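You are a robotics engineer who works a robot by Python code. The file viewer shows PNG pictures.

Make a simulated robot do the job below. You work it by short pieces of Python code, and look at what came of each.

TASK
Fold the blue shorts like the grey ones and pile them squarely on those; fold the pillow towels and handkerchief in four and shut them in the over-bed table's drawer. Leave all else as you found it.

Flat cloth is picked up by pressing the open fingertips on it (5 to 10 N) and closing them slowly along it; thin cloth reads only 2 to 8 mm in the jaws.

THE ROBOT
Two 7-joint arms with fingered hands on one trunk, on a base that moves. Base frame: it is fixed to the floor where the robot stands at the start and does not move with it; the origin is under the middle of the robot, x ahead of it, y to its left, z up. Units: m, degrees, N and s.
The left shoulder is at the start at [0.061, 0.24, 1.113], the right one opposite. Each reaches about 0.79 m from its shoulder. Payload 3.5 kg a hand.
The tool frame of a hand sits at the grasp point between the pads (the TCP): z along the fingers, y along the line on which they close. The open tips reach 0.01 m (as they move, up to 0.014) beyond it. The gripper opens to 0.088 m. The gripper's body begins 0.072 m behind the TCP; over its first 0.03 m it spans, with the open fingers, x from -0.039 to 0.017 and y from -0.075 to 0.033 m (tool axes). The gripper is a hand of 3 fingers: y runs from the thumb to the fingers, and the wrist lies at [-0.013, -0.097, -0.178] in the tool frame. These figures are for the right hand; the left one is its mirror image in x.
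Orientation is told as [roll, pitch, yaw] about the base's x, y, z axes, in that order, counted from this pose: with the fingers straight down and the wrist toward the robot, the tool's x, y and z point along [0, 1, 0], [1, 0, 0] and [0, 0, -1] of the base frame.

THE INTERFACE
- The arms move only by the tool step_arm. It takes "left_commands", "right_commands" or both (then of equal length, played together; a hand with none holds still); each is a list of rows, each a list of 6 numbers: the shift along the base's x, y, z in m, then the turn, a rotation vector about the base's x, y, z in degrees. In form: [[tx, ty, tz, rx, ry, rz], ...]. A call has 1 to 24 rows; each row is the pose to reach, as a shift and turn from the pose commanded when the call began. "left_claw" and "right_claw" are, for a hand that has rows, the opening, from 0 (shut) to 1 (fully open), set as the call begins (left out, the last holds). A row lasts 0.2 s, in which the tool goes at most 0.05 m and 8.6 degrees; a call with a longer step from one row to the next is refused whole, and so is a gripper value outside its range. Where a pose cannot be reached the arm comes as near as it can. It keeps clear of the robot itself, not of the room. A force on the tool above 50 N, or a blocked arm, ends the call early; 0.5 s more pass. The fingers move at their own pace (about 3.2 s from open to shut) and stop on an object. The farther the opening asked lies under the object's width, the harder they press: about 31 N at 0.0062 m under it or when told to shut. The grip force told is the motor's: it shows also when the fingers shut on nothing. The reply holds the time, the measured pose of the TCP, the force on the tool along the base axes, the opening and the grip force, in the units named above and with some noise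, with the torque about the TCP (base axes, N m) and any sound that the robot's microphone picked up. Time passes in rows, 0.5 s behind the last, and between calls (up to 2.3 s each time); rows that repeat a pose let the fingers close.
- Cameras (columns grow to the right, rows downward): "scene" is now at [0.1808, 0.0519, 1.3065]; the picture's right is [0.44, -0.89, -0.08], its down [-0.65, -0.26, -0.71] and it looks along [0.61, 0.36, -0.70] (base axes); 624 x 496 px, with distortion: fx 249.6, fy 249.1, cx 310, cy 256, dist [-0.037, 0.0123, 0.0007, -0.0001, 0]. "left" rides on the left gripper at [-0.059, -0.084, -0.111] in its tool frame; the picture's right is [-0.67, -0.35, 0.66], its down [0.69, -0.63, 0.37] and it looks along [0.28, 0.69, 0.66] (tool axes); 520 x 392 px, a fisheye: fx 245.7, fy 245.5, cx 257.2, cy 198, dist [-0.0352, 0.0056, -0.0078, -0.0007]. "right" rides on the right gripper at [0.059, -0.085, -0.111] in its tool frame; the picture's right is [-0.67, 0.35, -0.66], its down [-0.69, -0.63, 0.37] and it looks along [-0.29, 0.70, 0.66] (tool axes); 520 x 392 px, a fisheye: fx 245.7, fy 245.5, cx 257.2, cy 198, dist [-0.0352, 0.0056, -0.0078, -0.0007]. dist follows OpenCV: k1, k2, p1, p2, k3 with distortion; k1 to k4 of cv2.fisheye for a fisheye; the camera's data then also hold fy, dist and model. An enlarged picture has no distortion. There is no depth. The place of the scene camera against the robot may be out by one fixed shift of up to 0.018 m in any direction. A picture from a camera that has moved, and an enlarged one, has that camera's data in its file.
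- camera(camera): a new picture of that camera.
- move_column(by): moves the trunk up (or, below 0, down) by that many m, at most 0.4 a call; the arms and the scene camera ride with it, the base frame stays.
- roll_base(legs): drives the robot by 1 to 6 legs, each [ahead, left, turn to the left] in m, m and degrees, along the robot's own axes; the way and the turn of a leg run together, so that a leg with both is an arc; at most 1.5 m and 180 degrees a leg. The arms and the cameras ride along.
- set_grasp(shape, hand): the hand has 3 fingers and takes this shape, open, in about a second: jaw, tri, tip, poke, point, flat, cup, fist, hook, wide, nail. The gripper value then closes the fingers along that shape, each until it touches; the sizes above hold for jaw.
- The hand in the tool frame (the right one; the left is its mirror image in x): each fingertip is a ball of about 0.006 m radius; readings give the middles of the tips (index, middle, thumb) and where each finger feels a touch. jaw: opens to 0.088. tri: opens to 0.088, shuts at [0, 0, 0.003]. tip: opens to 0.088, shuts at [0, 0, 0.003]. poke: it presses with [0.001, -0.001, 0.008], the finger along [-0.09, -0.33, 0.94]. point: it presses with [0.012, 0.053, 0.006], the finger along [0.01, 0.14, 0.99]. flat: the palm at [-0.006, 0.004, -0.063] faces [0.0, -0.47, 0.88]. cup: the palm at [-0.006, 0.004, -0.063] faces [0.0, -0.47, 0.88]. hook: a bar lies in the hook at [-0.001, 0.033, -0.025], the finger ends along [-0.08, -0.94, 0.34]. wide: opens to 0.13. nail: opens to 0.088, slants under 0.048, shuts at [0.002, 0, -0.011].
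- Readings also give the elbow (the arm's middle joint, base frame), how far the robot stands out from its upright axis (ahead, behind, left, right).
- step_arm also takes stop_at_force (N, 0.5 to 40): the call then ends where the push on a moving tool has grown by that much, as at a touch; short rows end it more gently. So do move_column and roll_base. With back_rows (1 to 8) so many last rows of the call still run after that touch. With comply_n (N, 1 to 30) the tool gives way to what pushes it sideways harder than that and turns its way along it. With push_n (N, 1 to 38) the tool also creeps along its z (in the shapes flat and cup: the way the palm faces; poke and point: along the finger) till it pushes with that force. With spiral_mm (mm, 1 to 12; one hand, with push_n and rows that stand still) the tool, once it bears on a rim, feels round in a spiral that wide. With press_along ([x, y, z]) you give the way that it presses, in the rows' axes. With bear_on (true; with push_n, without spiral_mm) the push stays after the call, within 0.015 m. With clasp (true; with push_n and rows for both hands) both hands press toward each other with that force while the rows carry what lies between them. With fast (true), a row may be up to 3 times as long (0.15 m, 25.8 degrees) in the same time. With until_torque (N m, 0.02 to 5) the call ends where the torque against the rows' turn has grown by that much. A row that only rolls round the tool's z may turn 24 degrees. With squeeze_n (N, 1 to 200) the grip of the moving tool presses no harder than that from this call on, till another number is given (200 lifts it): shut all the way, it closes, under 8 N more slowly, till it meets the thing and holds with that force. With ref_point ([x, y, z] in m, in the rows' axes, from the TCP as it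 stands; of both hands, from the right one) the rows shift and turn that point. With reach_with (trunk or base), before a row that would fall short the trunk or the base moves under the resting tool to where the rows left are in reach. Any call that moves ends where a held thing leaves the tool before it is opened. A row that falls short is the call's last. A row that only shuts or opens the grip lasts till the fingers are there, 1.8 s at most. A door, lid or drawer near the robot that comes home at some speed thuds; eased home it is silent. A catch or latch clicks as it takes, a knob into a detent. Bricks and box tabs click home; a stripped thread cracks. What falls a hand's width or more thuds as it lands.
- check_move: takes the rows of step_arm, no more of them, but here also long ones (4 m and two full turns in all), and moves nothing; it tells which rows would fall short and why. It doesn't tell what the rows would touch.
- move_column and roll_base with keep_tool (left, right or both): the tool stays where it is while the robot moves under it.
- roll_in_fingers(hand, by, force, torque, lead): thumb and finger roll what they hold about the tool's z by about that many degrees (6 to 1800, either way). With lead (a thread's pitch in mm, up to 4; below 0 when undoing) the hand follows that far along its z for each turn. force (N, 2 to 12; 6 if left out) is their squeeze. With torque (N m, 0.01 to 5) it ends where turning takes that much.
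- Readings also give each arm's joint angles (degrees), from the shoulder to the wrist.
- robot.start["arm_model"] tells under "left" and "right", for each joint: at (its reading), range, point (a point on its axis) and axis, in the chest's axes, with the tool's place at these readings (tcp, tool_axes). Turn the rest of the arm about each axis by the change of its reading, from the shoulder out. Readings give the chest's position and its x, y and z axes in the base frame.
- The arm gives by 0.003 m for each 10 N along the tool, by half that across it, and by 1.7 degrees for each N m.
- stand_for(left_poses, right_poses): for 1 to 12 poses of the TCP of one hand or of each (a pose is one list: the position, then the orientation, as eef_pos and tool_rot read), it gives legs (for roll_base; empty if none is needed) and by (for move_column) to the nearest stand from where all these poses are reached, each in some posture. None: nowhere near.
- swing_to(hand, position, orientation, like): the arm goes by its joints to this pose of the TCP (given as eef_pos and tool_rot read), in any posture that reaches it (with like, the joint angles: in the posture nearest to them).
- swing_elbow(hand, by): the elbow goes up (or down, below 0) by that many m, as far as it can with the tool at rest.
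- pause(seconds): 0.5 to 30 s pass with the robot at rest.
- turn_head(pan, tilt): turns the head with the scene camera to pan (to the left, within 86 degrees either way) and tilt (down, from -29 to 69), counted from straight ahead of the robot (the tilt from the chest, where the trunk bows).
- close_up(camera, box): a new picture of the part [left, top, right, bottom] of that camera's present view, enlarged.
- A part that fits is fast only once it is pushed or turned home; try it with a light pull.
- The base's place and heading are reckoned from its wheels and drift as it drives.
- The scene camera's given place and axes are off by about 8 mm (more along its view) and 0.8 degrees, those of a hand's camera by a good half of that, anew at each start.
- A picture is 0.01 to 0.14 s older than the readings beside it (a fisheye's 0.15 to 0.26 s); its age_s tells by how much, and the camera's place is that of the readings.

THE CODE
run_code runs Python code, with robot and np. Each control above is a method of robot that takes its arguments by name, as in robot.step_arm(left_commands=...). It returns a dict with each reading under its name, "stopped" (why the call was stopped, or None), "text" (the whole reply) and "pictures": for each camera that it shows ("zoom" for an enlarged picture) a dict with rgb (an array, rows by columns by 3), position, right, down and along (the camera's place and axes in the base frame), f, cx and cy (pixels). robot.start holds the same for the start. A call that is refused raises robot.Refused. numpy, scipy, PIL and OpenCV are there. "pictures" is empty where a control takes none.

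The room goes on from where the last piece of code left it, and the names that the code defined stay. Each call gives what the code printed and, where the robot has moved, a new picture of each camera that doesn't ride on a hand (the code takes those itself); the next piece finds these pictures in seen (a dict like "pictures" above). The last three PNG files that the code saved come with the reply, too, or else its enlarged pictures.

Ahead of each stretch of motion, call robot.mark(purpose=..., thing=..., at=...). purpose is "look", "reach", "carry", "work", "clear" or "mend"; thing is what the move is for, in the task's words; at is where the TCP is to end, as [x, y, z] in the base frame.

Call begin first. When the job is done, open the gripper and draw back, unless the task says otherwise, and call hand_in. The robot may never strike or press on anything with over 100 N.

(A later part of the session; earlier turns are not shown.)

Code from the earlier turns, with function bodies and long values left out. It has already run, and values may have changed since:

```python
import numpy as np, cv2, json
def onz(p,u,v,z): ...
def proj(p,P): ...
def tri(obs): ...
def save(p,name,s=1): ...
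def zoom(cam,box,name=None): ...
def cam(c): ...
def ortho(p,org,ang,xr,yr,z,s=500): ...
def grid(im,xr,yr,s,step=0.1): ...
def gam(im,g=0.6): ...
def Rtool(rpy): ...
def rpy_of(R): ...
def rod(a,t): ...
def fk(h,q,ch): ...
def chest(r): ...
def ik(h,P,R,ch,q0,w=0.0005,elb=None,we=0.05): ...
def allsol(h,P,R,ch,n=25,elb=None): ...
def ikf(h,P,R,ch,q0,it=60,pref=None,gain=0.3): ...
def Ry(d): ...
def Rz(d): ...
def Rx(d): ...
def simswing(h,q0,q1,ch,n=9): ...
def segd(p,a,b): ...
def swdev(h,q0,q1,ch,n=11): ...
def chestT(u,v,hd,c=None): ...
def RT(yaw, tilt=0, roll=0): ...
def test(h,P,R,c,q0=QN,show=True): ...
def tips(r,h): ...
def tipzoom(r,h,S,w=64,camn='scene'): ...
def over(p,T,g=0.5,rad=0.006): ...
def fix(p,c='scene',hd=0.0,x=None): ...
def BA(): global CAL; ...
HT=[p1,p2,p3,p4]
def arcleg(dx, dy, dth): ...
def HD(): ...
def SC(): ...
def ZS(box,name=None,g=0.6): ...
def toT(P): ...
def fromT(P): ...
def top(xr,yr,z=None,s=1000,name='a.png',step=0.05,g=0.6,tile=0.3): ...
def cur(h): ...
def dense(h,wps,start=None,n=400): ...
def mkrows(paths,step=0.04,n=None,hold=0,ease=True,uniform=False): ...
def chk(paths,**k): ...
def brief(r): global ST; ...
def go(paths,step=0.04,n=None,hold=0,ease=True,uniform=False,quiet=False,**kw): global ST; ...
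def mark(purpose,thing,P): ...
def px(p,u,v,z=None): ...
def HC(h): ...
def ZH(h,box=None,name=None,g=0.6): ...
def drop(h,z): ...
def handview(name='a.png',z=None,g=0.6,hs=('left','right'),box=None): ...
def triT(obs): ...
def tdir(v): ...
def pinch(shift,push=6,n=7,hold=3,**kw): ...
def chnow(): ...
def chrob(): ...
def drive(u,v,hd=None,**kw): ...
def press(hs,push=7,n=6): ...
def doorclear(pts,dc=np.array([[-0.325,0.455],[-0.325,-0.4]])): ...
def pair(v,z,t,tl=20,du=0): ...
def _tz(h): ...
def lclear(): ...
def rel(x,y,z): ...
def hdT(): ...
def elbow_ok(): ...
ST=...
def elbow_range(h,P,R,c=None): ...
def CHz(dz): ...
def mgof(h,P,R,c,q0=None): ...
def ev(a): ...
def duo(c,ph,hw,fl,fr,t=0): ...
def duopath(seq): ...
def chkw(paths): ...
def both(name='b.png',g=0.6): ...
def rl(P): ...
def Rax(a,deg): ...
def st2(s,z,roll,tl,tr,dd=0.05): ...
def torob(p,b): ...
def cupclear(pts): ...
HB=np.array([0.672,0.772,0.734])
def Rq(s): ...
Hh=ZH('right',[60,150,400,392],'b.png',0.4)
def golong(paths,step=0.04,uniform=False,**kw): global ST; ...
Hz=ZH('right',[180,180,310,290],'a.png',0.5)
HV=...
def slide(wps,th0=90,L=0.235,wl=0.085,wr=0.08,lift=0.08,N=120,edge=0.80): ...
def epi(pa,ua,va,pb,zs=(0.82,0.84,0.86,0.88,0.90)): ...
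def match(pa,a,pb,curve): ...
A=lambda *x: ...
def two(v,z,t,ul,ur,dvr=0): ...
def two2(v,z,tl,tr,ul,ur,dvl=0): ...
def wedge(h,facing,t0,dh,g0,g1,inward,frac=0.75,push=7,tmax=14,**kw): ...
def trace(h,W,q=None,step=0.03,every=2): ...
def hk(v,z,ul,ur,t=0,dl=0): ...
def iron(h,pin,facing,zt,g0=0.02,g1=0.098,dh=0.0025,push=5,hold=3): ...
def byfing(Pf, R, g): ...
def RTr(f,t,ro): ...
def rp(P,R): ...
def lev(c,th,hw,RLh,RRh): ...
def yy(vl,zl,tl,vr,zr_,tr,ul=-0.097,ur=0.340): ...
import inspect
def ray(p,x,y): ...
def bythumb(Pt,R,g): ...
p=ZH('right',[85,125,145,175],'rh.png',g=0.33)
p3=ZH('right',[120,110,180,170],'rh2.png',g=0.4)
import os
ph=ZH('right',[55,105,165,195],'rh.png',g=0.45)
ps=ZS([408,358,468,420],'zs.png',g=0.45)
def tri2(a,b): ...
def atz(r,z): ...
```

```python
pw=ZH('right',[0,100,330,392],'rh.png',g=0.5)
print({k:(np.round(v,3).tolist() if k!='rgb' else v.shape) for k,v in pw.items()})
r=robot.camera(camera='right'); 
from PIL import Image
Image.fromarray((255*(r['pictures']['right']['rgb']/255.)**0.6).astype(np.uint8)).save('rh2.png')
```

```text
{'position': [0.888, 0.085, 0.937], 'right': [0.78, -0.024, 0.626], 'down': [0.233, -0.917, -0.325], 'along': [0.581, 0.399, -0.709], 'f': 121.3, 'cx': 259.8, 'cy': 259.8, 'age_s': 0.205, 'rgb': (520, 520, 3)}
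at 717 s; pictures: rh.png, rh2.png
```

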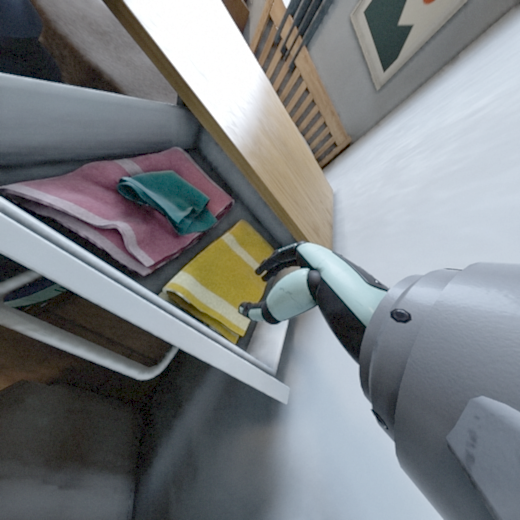

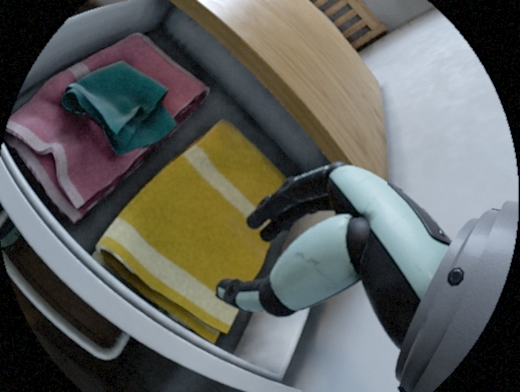

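```python
for nm,(x,y),z in [('panel outer R',(287,404),0.793),('panel inner R',(290,387),0.793),('panel outer L',(0,247),0.793),('panel inner L',(0,213),0.793),('bar L',(0,316),0.737),('bar R',(140,375),0.737),('post R',(176,350),0.737),('post L',(35,275),0.737),('post L2',(0,290),0.737)]:
    print(nm,atz(ray(pw,x,y),z))
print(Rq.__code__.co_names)
def wristof(P,R): return P+R@np.array([-0.013,-0.097,-0.178])
for f,t,P in [(60,25,A(0.68,0.475,0.745)),(50,30,A(0.68,0.475,0.745)),(70,20,A(0.68,0.475,0.745)),(40,35,A(0.68,0.475,0.745)),(60,30,A(0.55,0.50,0.745)),(60,30,A(0.81,0.51,0.745))]:
    R=RT(f,t); print(f,t,P,'wrist',wristof(P,R).round(3))
    W=[(A(0.76,0.55,0.835),RT((90+f)/2,t/3)),((P+A(0.0,-0.015,0.07)),RT(f,t*0.8)),(P,R)]
    chkw({'right':W}); trace('right',W,every=4)
```

```text
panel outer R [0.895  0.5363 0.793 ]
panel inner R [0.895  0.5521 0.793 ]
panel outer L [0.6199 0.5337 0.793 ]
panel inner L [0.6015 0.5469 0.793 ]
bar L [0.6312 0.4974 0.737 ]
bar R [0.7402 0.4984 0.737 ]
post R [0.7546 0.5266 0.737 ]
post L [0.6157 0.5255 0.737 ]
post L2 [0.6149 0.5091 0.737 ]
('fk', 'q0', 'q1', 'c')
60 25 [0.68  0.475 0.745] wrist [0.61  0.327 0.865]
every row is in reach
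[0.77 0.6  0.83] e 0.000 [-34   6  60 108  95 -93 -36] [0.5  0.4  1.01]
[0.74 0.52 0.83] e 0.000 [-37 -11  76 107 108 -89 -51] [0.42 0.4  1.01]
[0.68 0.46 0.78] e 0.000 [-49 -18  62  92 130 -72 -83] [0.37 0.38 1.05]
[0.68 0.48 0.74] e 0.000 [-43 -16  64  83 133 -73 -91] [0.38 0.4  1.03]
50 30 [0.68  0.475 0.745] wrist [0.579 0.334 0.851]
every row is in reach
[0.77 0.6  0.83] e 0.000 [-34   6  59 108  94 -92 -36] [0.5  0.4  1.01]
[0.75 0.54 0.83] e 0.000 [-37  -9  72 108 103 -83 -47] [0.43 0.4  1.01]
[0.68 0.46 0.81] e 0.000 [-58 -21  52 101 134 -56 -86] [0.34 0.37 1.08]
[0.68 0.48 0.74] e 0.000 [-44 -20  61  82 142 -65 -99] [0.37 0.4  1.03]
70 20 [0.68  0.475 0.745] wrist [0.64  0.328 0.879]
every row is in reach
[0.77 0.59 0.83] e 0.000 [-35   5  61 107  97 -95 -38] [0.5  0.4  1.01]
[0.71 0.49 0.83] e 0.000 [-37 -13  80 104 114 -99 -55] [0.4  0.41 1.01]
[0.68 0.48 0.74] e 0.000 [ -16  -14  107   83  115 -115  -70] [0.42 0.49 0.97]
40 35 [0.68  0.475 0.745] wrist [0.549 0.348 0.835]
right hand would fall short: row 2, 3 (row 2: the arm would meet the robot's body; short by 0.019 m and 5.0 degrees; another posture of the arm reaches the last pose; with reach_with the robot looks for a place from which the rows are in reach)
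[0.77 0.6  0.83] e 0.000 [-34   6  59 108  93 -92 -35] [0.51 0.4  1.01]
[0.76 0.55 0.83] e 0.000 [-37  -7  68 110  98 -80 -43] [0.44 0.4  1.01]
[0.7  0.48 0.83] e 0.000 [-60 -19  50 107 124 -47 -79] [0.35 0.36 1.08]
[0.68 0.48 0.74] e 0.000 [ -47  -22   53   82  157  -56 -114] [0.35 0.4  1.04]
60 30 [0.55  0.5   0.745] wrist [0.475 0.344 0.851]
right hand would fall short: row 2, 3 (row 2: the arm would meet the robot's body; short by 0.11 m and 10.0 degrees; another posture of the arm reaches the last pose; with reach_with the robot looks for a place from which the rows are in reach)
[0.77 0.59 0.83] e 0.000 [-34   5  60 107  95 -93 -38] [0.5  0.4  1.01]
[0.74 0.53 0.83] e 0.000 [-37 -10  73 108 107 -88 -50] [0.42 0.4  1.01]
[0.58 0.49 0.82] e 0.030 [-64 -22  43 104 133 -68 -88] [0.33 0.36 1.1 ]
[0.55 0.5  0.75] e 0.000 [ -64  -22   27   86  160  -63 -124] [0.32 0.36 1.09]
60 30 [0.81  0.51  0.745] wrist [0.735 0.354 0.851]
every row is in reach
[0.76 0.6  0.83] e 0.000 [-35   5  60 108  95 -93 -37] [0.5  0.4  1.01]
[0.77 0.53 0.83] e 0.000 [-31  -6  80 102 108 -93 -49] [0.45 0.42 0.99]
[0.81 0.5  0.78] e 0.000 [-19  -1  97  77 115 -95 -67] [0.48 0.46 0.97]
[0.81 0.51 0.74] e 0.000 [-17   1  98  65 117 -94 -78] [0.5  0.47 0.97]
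at 717 s; pictures: scene
```

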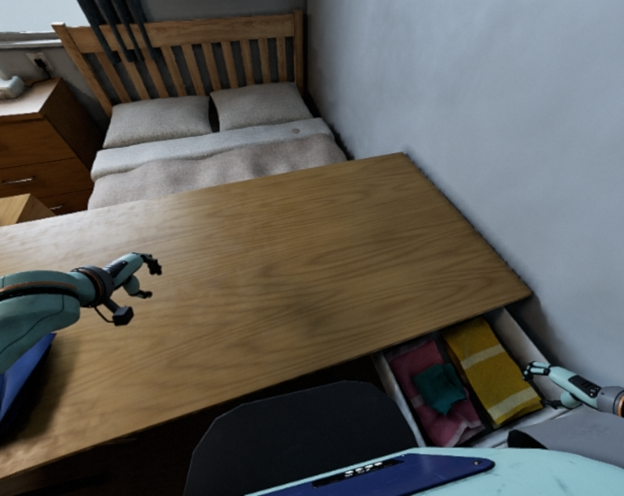

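```python
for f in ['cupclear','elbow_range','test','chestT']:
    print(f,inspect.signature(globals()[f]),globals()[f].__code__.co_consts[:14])
print(np.round(robot.start['arm_model']['right']['range'],0).tolist())
cp=toT(np.array(ST['chest position'])); print(cp)
el=toT(np.array(ST['right_elbow'])); P,R=cur('right'); wr=wristof(P,R); print(el,wr,np.linalg.norm(el-wr))
```

```text
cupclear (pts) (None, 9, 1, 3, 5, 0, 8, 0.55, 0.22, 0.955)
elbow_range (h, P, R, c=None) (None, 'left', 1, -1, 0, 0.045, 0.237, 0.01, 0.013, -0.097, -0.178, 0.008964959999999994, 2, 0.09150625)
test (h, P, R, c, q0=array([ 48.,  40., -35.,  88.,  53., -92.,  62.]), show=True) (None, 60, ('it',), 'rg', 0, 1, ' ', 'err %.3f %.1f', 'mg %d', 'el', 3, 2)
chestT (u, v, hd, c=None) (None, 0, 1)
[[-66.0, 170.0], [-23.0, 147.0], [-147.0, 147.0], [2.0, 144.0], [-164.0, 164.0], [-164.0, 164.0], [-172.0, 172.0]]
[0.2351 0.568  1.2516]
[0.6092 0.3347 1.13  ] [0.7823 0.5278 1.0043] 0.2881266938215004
at 717 s; pictures: none, as the robot has not moved
```

```python
gq=0.049
Wa=[(A(0.785,0.55,0.833),RT(83,5)),(A(0.811,0.494,0.822),RT(74,16)),(A(0.819,0.488,0.778),RT(72,26)),byfing(A(0.828,0.522,0.764),RT(72,30),gq)]
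def pf(v): return A(0.828-0.026*(v-0.529),v,0.764)
Wp=[byfing(pf(0.60),RT(76,35),gq),byfing(pf(0.68),RT(81,41),gq),byfing(pf(0.765),RT(86,46),gq)]
Wh=[byfing(pf(0.812),RT(86,46),gq)]
print([w[0].round(3) for w in Wa+Wp+Wh])
ok=chkw({'right':Wa+Wp+Wh})
mark('reach',"over-bed table's drawer",Wa[-1][0])
if ok: r=go({'right':Wa},n=11)
print([toT(np.array(x)).round(4) for x in tips(ST,'right')])
p=ZH('right',[60,60,400,392],'rh.png',g=0.5)
```

```text
[array([0.785, 0.55 , 0.833]), array([0.811, 0.494, 0.822]), array([0.819, 0.488, 0.778]), array([0.819, 0.501, 0.754]), array([0.819, 0.579, 0.752]), array([0.819, 0.66 , 0.75 ]), array([0.819, 0.746, 0.748]), array([0.817, 0.793, 0.748])]
every row is in reach
t 719.8 stopped: None baseT [0.234 0.586] 84.9 chest z 1.2521
  L [0.0209 1.0282 0.9752] y [0.34 0.93 0.15] z [ 0.05  0.14 -0.99] F [-0.9  0.3 -0.9] w 0.0355 g 0.1 q [ 14  62 -24 128  55 -72  59] el [-0.25  0.73  1.11]
  R [0.8188 0.5011 0.7539] y [0.27 0.82 0.5 ] z [ 0.16  0.48 -0.87] F [ 0.9 -1.3  0.1] w 0.0372 g 0.0 q [-35  15  61  52 147 -85 -92] el [0.55 0.4  1.02]
   ! right joints allow a turn about the tool's z of: [70.0, -150.0]
[array([0.8213, 0.525 , 0.7645]), array([0.8346, 0.5212, 0.7644]), array([0.8124, 0.4816, 0.7378])]
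at 720 s; pictures: scene, rh.png
```

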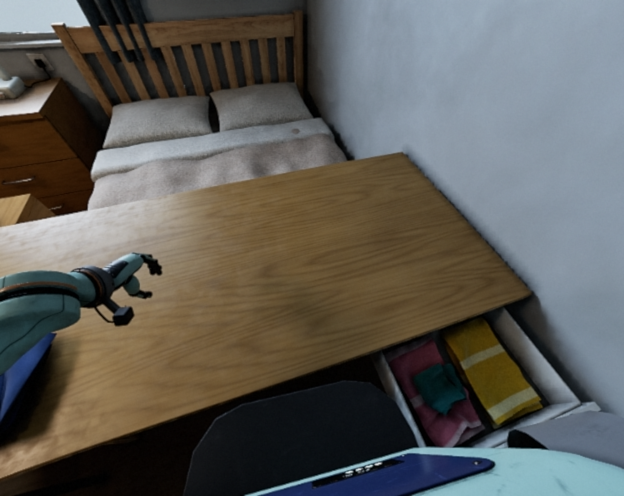

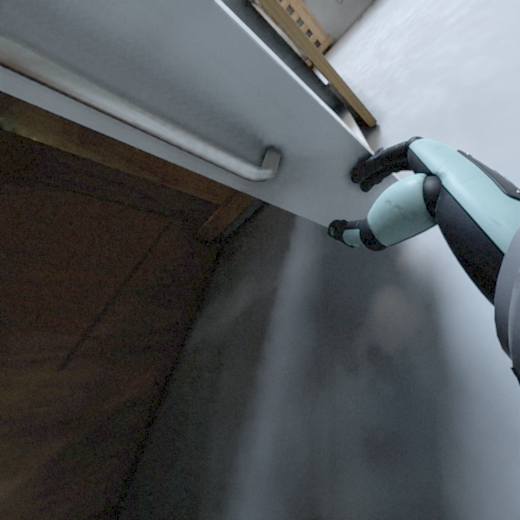

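```python
mark('work',"over-bed table's drawer",Wh[-1][0])
r=go({'right':Wp},n=17)
print([toT(np.array(x)).round(4) for x in tips(ST,'right')])
p=ZH('right',[60,60,400,392],'rh.png',g=0.5)
SC();top((0.45,0.98),(0.6,0.95),0.78,1300,'top.png')
```

```text
t 723.6 stopped: None baseT [0.234 0.586] 84.9 chest z 1.2521
  L [0.0211 1.0287 0.9751] y [0.34 0.93 0.15] z [ 0.05  0.14 -0.99] F [-0.9  0.4 -0.9] w 0.0355 g 0.0 q [ 14  62 -24 128  55 -72  59] el [-0.25  0.73  1.11]
  R [0.8194 0.7456 0.7489] y [0.05 0.69 0.72] z [ 0.05  0.72 -0.7 ] F [ 1.1 -3.8  0.5] w 0.038 g 0.0 q [-11  19  56  45 144 -88 -96] el [0.59 0.52 0.98]
   ! right_touch: [-, [-0.009, 0.0415, -0.0016], -]
   ! right joints allow a turn about the tool's z of: [120.0, -150.0]
[array([0.8153, 0.767 , 0.765 ]), array([0.8291, 0.7651, 0.7648]), array([0.8185, 0.7303, 0.7279])]
at 724 s; pictures: scene, rh.png, top.png
```

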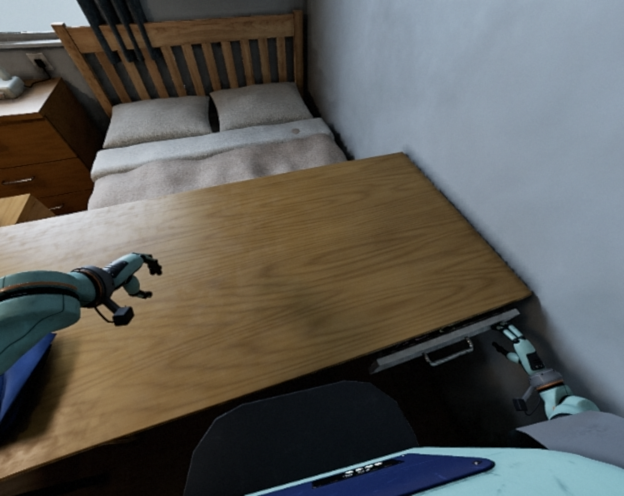

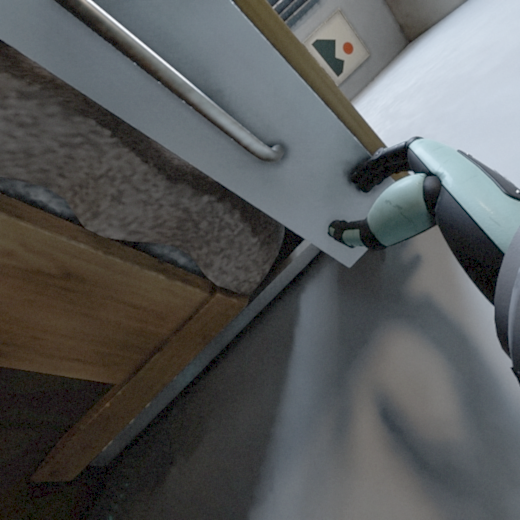

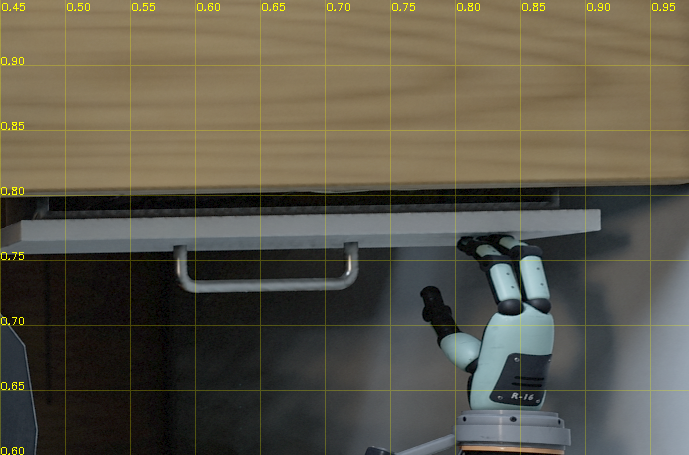

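```python
Wh=[byfing(pf(0.818),RT(86,46),gq)]
mark('work',"over-bed table's drawer",Wh[-1][0])
r=go({'right':Wh},n=11,uniform=True,stop_at_force=7)
print([toT(np.array(x)).round(4) for x in tips(ST,'right')])
print([l for l in ST['text'].split('\n') if 'sound' in l.lower() or 'touch' in l or 'stop' in l.lower() or 'click' in l or 'thud' in l])
p=ZH('right',[100,60,380,330],'rh.png',g=0.5)
SC();top((0.4,0.98),(0.65,0.95),0.78,1300,'top.png')
```

```text
t 726.2 stopped: stopped in row 10 (right hand): the force on the tool changed by as much as was asked; the commanded pose now lies on the row's line, as far along as the tool got baseT [0.234 0.586] 84.9 chest z 1.2521
  L [0.0208 1.0284 0.9752] y [0.34 0.93 0.15] z [ 0.05  0.14 -0.99] F [ 0.7  0.4 -1.5] w 0.0355 g 0.0 q [ 14  62 -24 128  55 -72  59] el [-0.25  0.73  1.11]
  R [0.8177 0.7837 0.7491] y [0.05 0.69 0.72] z [ 0.05  0.72 -0.69] F [ 0.5 -5.3  0.7] w 0.038 g 0.0 q [ -8  19  55  47 140 -83 -97] el [0.59 0.54 0.98]
   ! right_touch: [[0.009, 0.027, 0.0099], [-0.0094, 0.0417, -0.0006], -]
   ! right joints allow a turn about the tool's z of: [70.0, -160.0]
   ! heard: click
   ! stopped in row 10 (right hand): the force on the tool changed by as much as was asked; the commanded pose now lies on the row's line, as far along as the tool got
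[array([0.8143, 0.8033, 0.7646]), array([0.8278, 0.803 , 0.7648]), array([0.8168, 0.7684, 0.728 ])]
['right_touch: [[0.009, 0.027, 0.0099], [-0.0094, 0.0417, -0.0006], -]', 'heard: click', "stopped in row 10 (right hand): the force on the tool changed by as much as was asked; the commanded pose now lies on the row's line, as far along as the tool got"]
at 726 s; pictures: scene, rh.png, top.png
```

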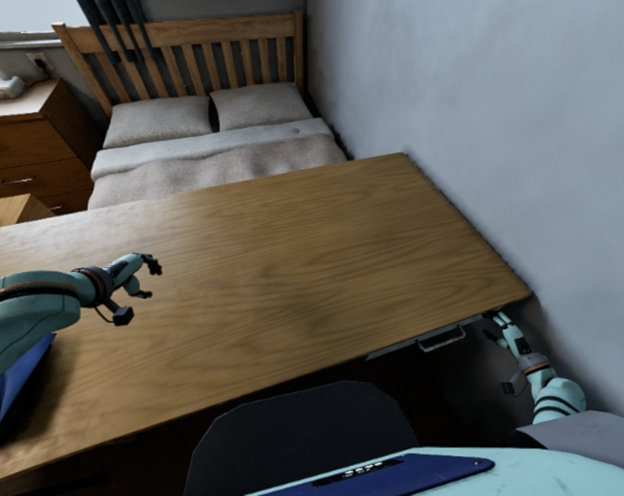

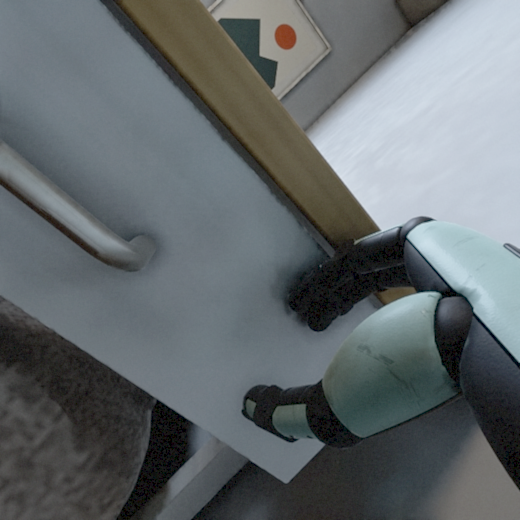

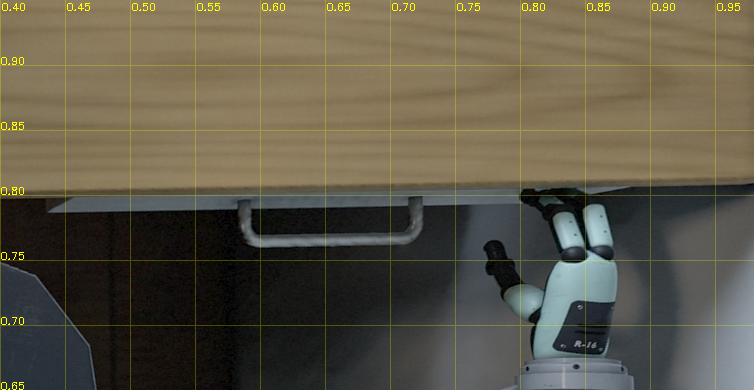

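```python
PL,RL=cur('left')
Wr=[(A(0.815,0.735,0.755),RT(86,44)),(A(0.79,0.67,0.81),RT(84,34)),(A(0.76,0.65,0.88),RT(82,26))]
ok=chkw({'right':Wr})
mark('clear',"over-bed table's drawer",Wr[-1][0])
if ok:
    rows=mkrows({'right':Wr},n=11)
    rr=rows['right_commands']
    r=robot.step_arm(right_commands=rr,left_commands=[[0,0,0,0,0,0]]*len(rr),right_claw=1,left_claw=1); ST=r; brief(r)
SC();top((0.4,0.98),(0.65,0.95),0.78,1300,'top.png')
```

```text
every row is in reach
t 729.5 stopped: None baseT [0.234 0.586] 84.9 chest z 1.2521
  L [0.0201 1.0296 0.975 ] y [0.34 0.93 0.15] z [ 0.05  0.14 -0.99] F [-0.4 -0.8  0.2] w 0.0867 g 0.1 q [ 15  62 -24 128  55 -72  59] el [-0.25  0.73  1.11]
  R [0.7591 0.6508 0.8793] y [0.13 0.89 0.44] z [ 0.06  0.43 -0.9 ] F [ 1.8 -1.6  0.8] w 0.087 g 0.2 q [-46   7  49 109 118 -63 -59] el [0.49 0.36 1.04]
   ! left joints allow a turn about the tool's z of: [280.0, -100.0]
   ! right joints allow a turn about the tool's z of: [50.0, -360.0]
at 730 s; pictures: scene, top.png
```

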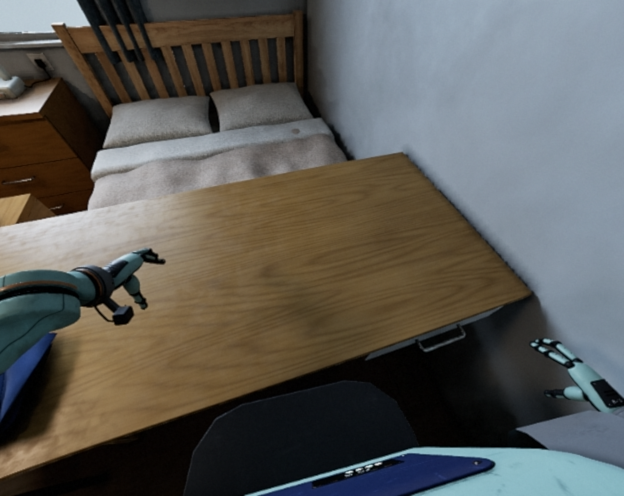

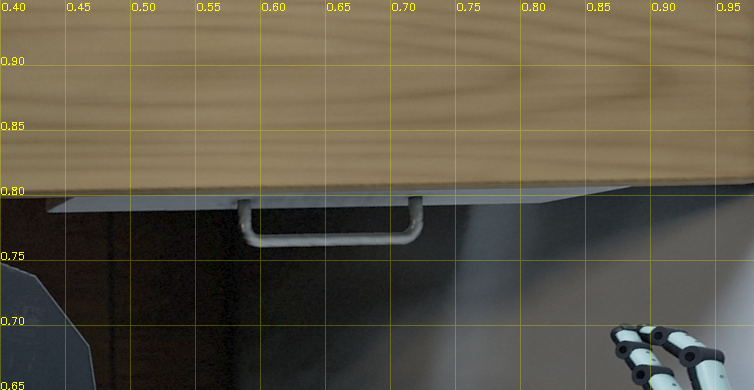

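```python
mark('look','blue shorts on the grey ones',cur('left')[0])
r=robot.turn_head(pan=50,tilt=45); ST=r if 'right_eef_pos' in r else ST
SC()
top((-0.75,0.1),(0.7,1.35),0.86,900,'top.png')
ZS([120,150,420,390],'zs.png')
```

```text
at 731 s; pictures: scene, top.png, zs.png
```

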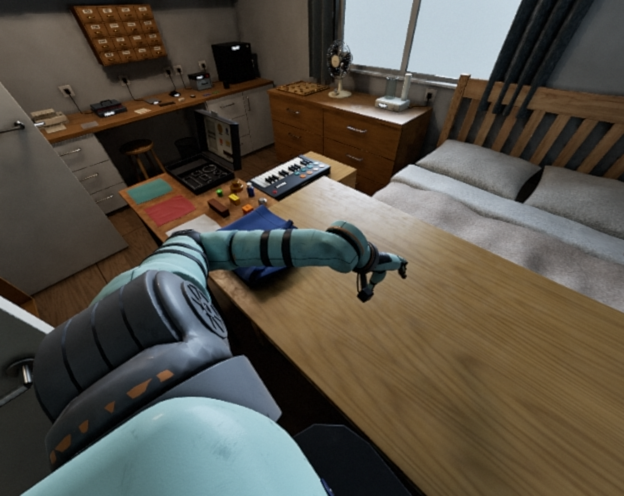

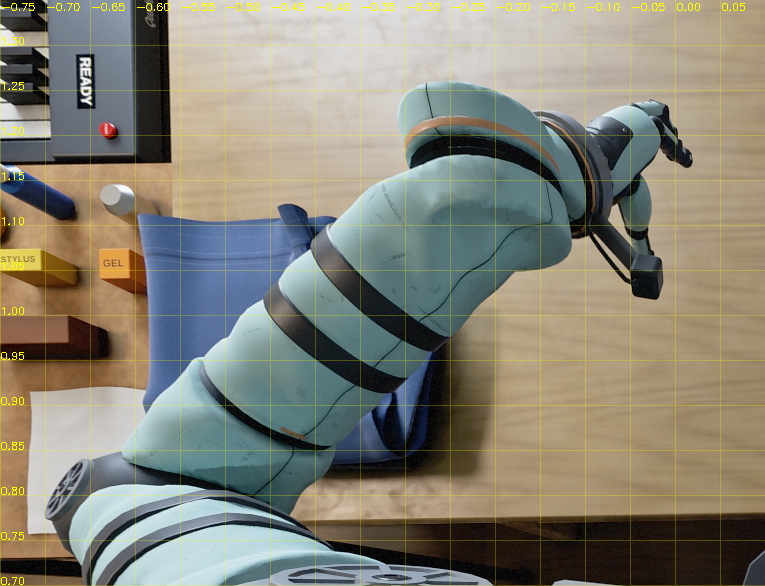

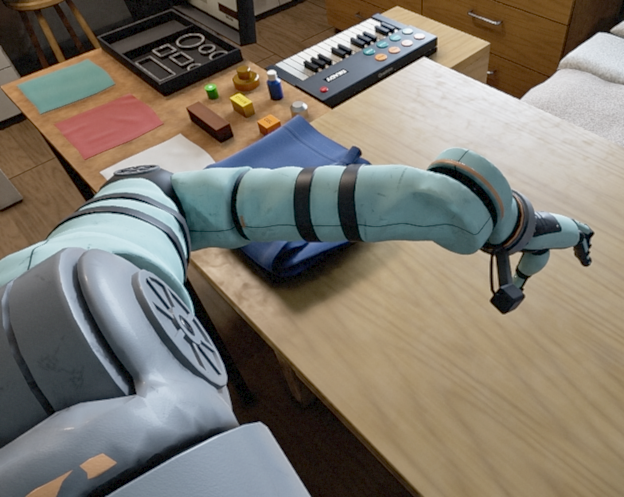

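Request:
hand_in()

```text
Handed in.
```

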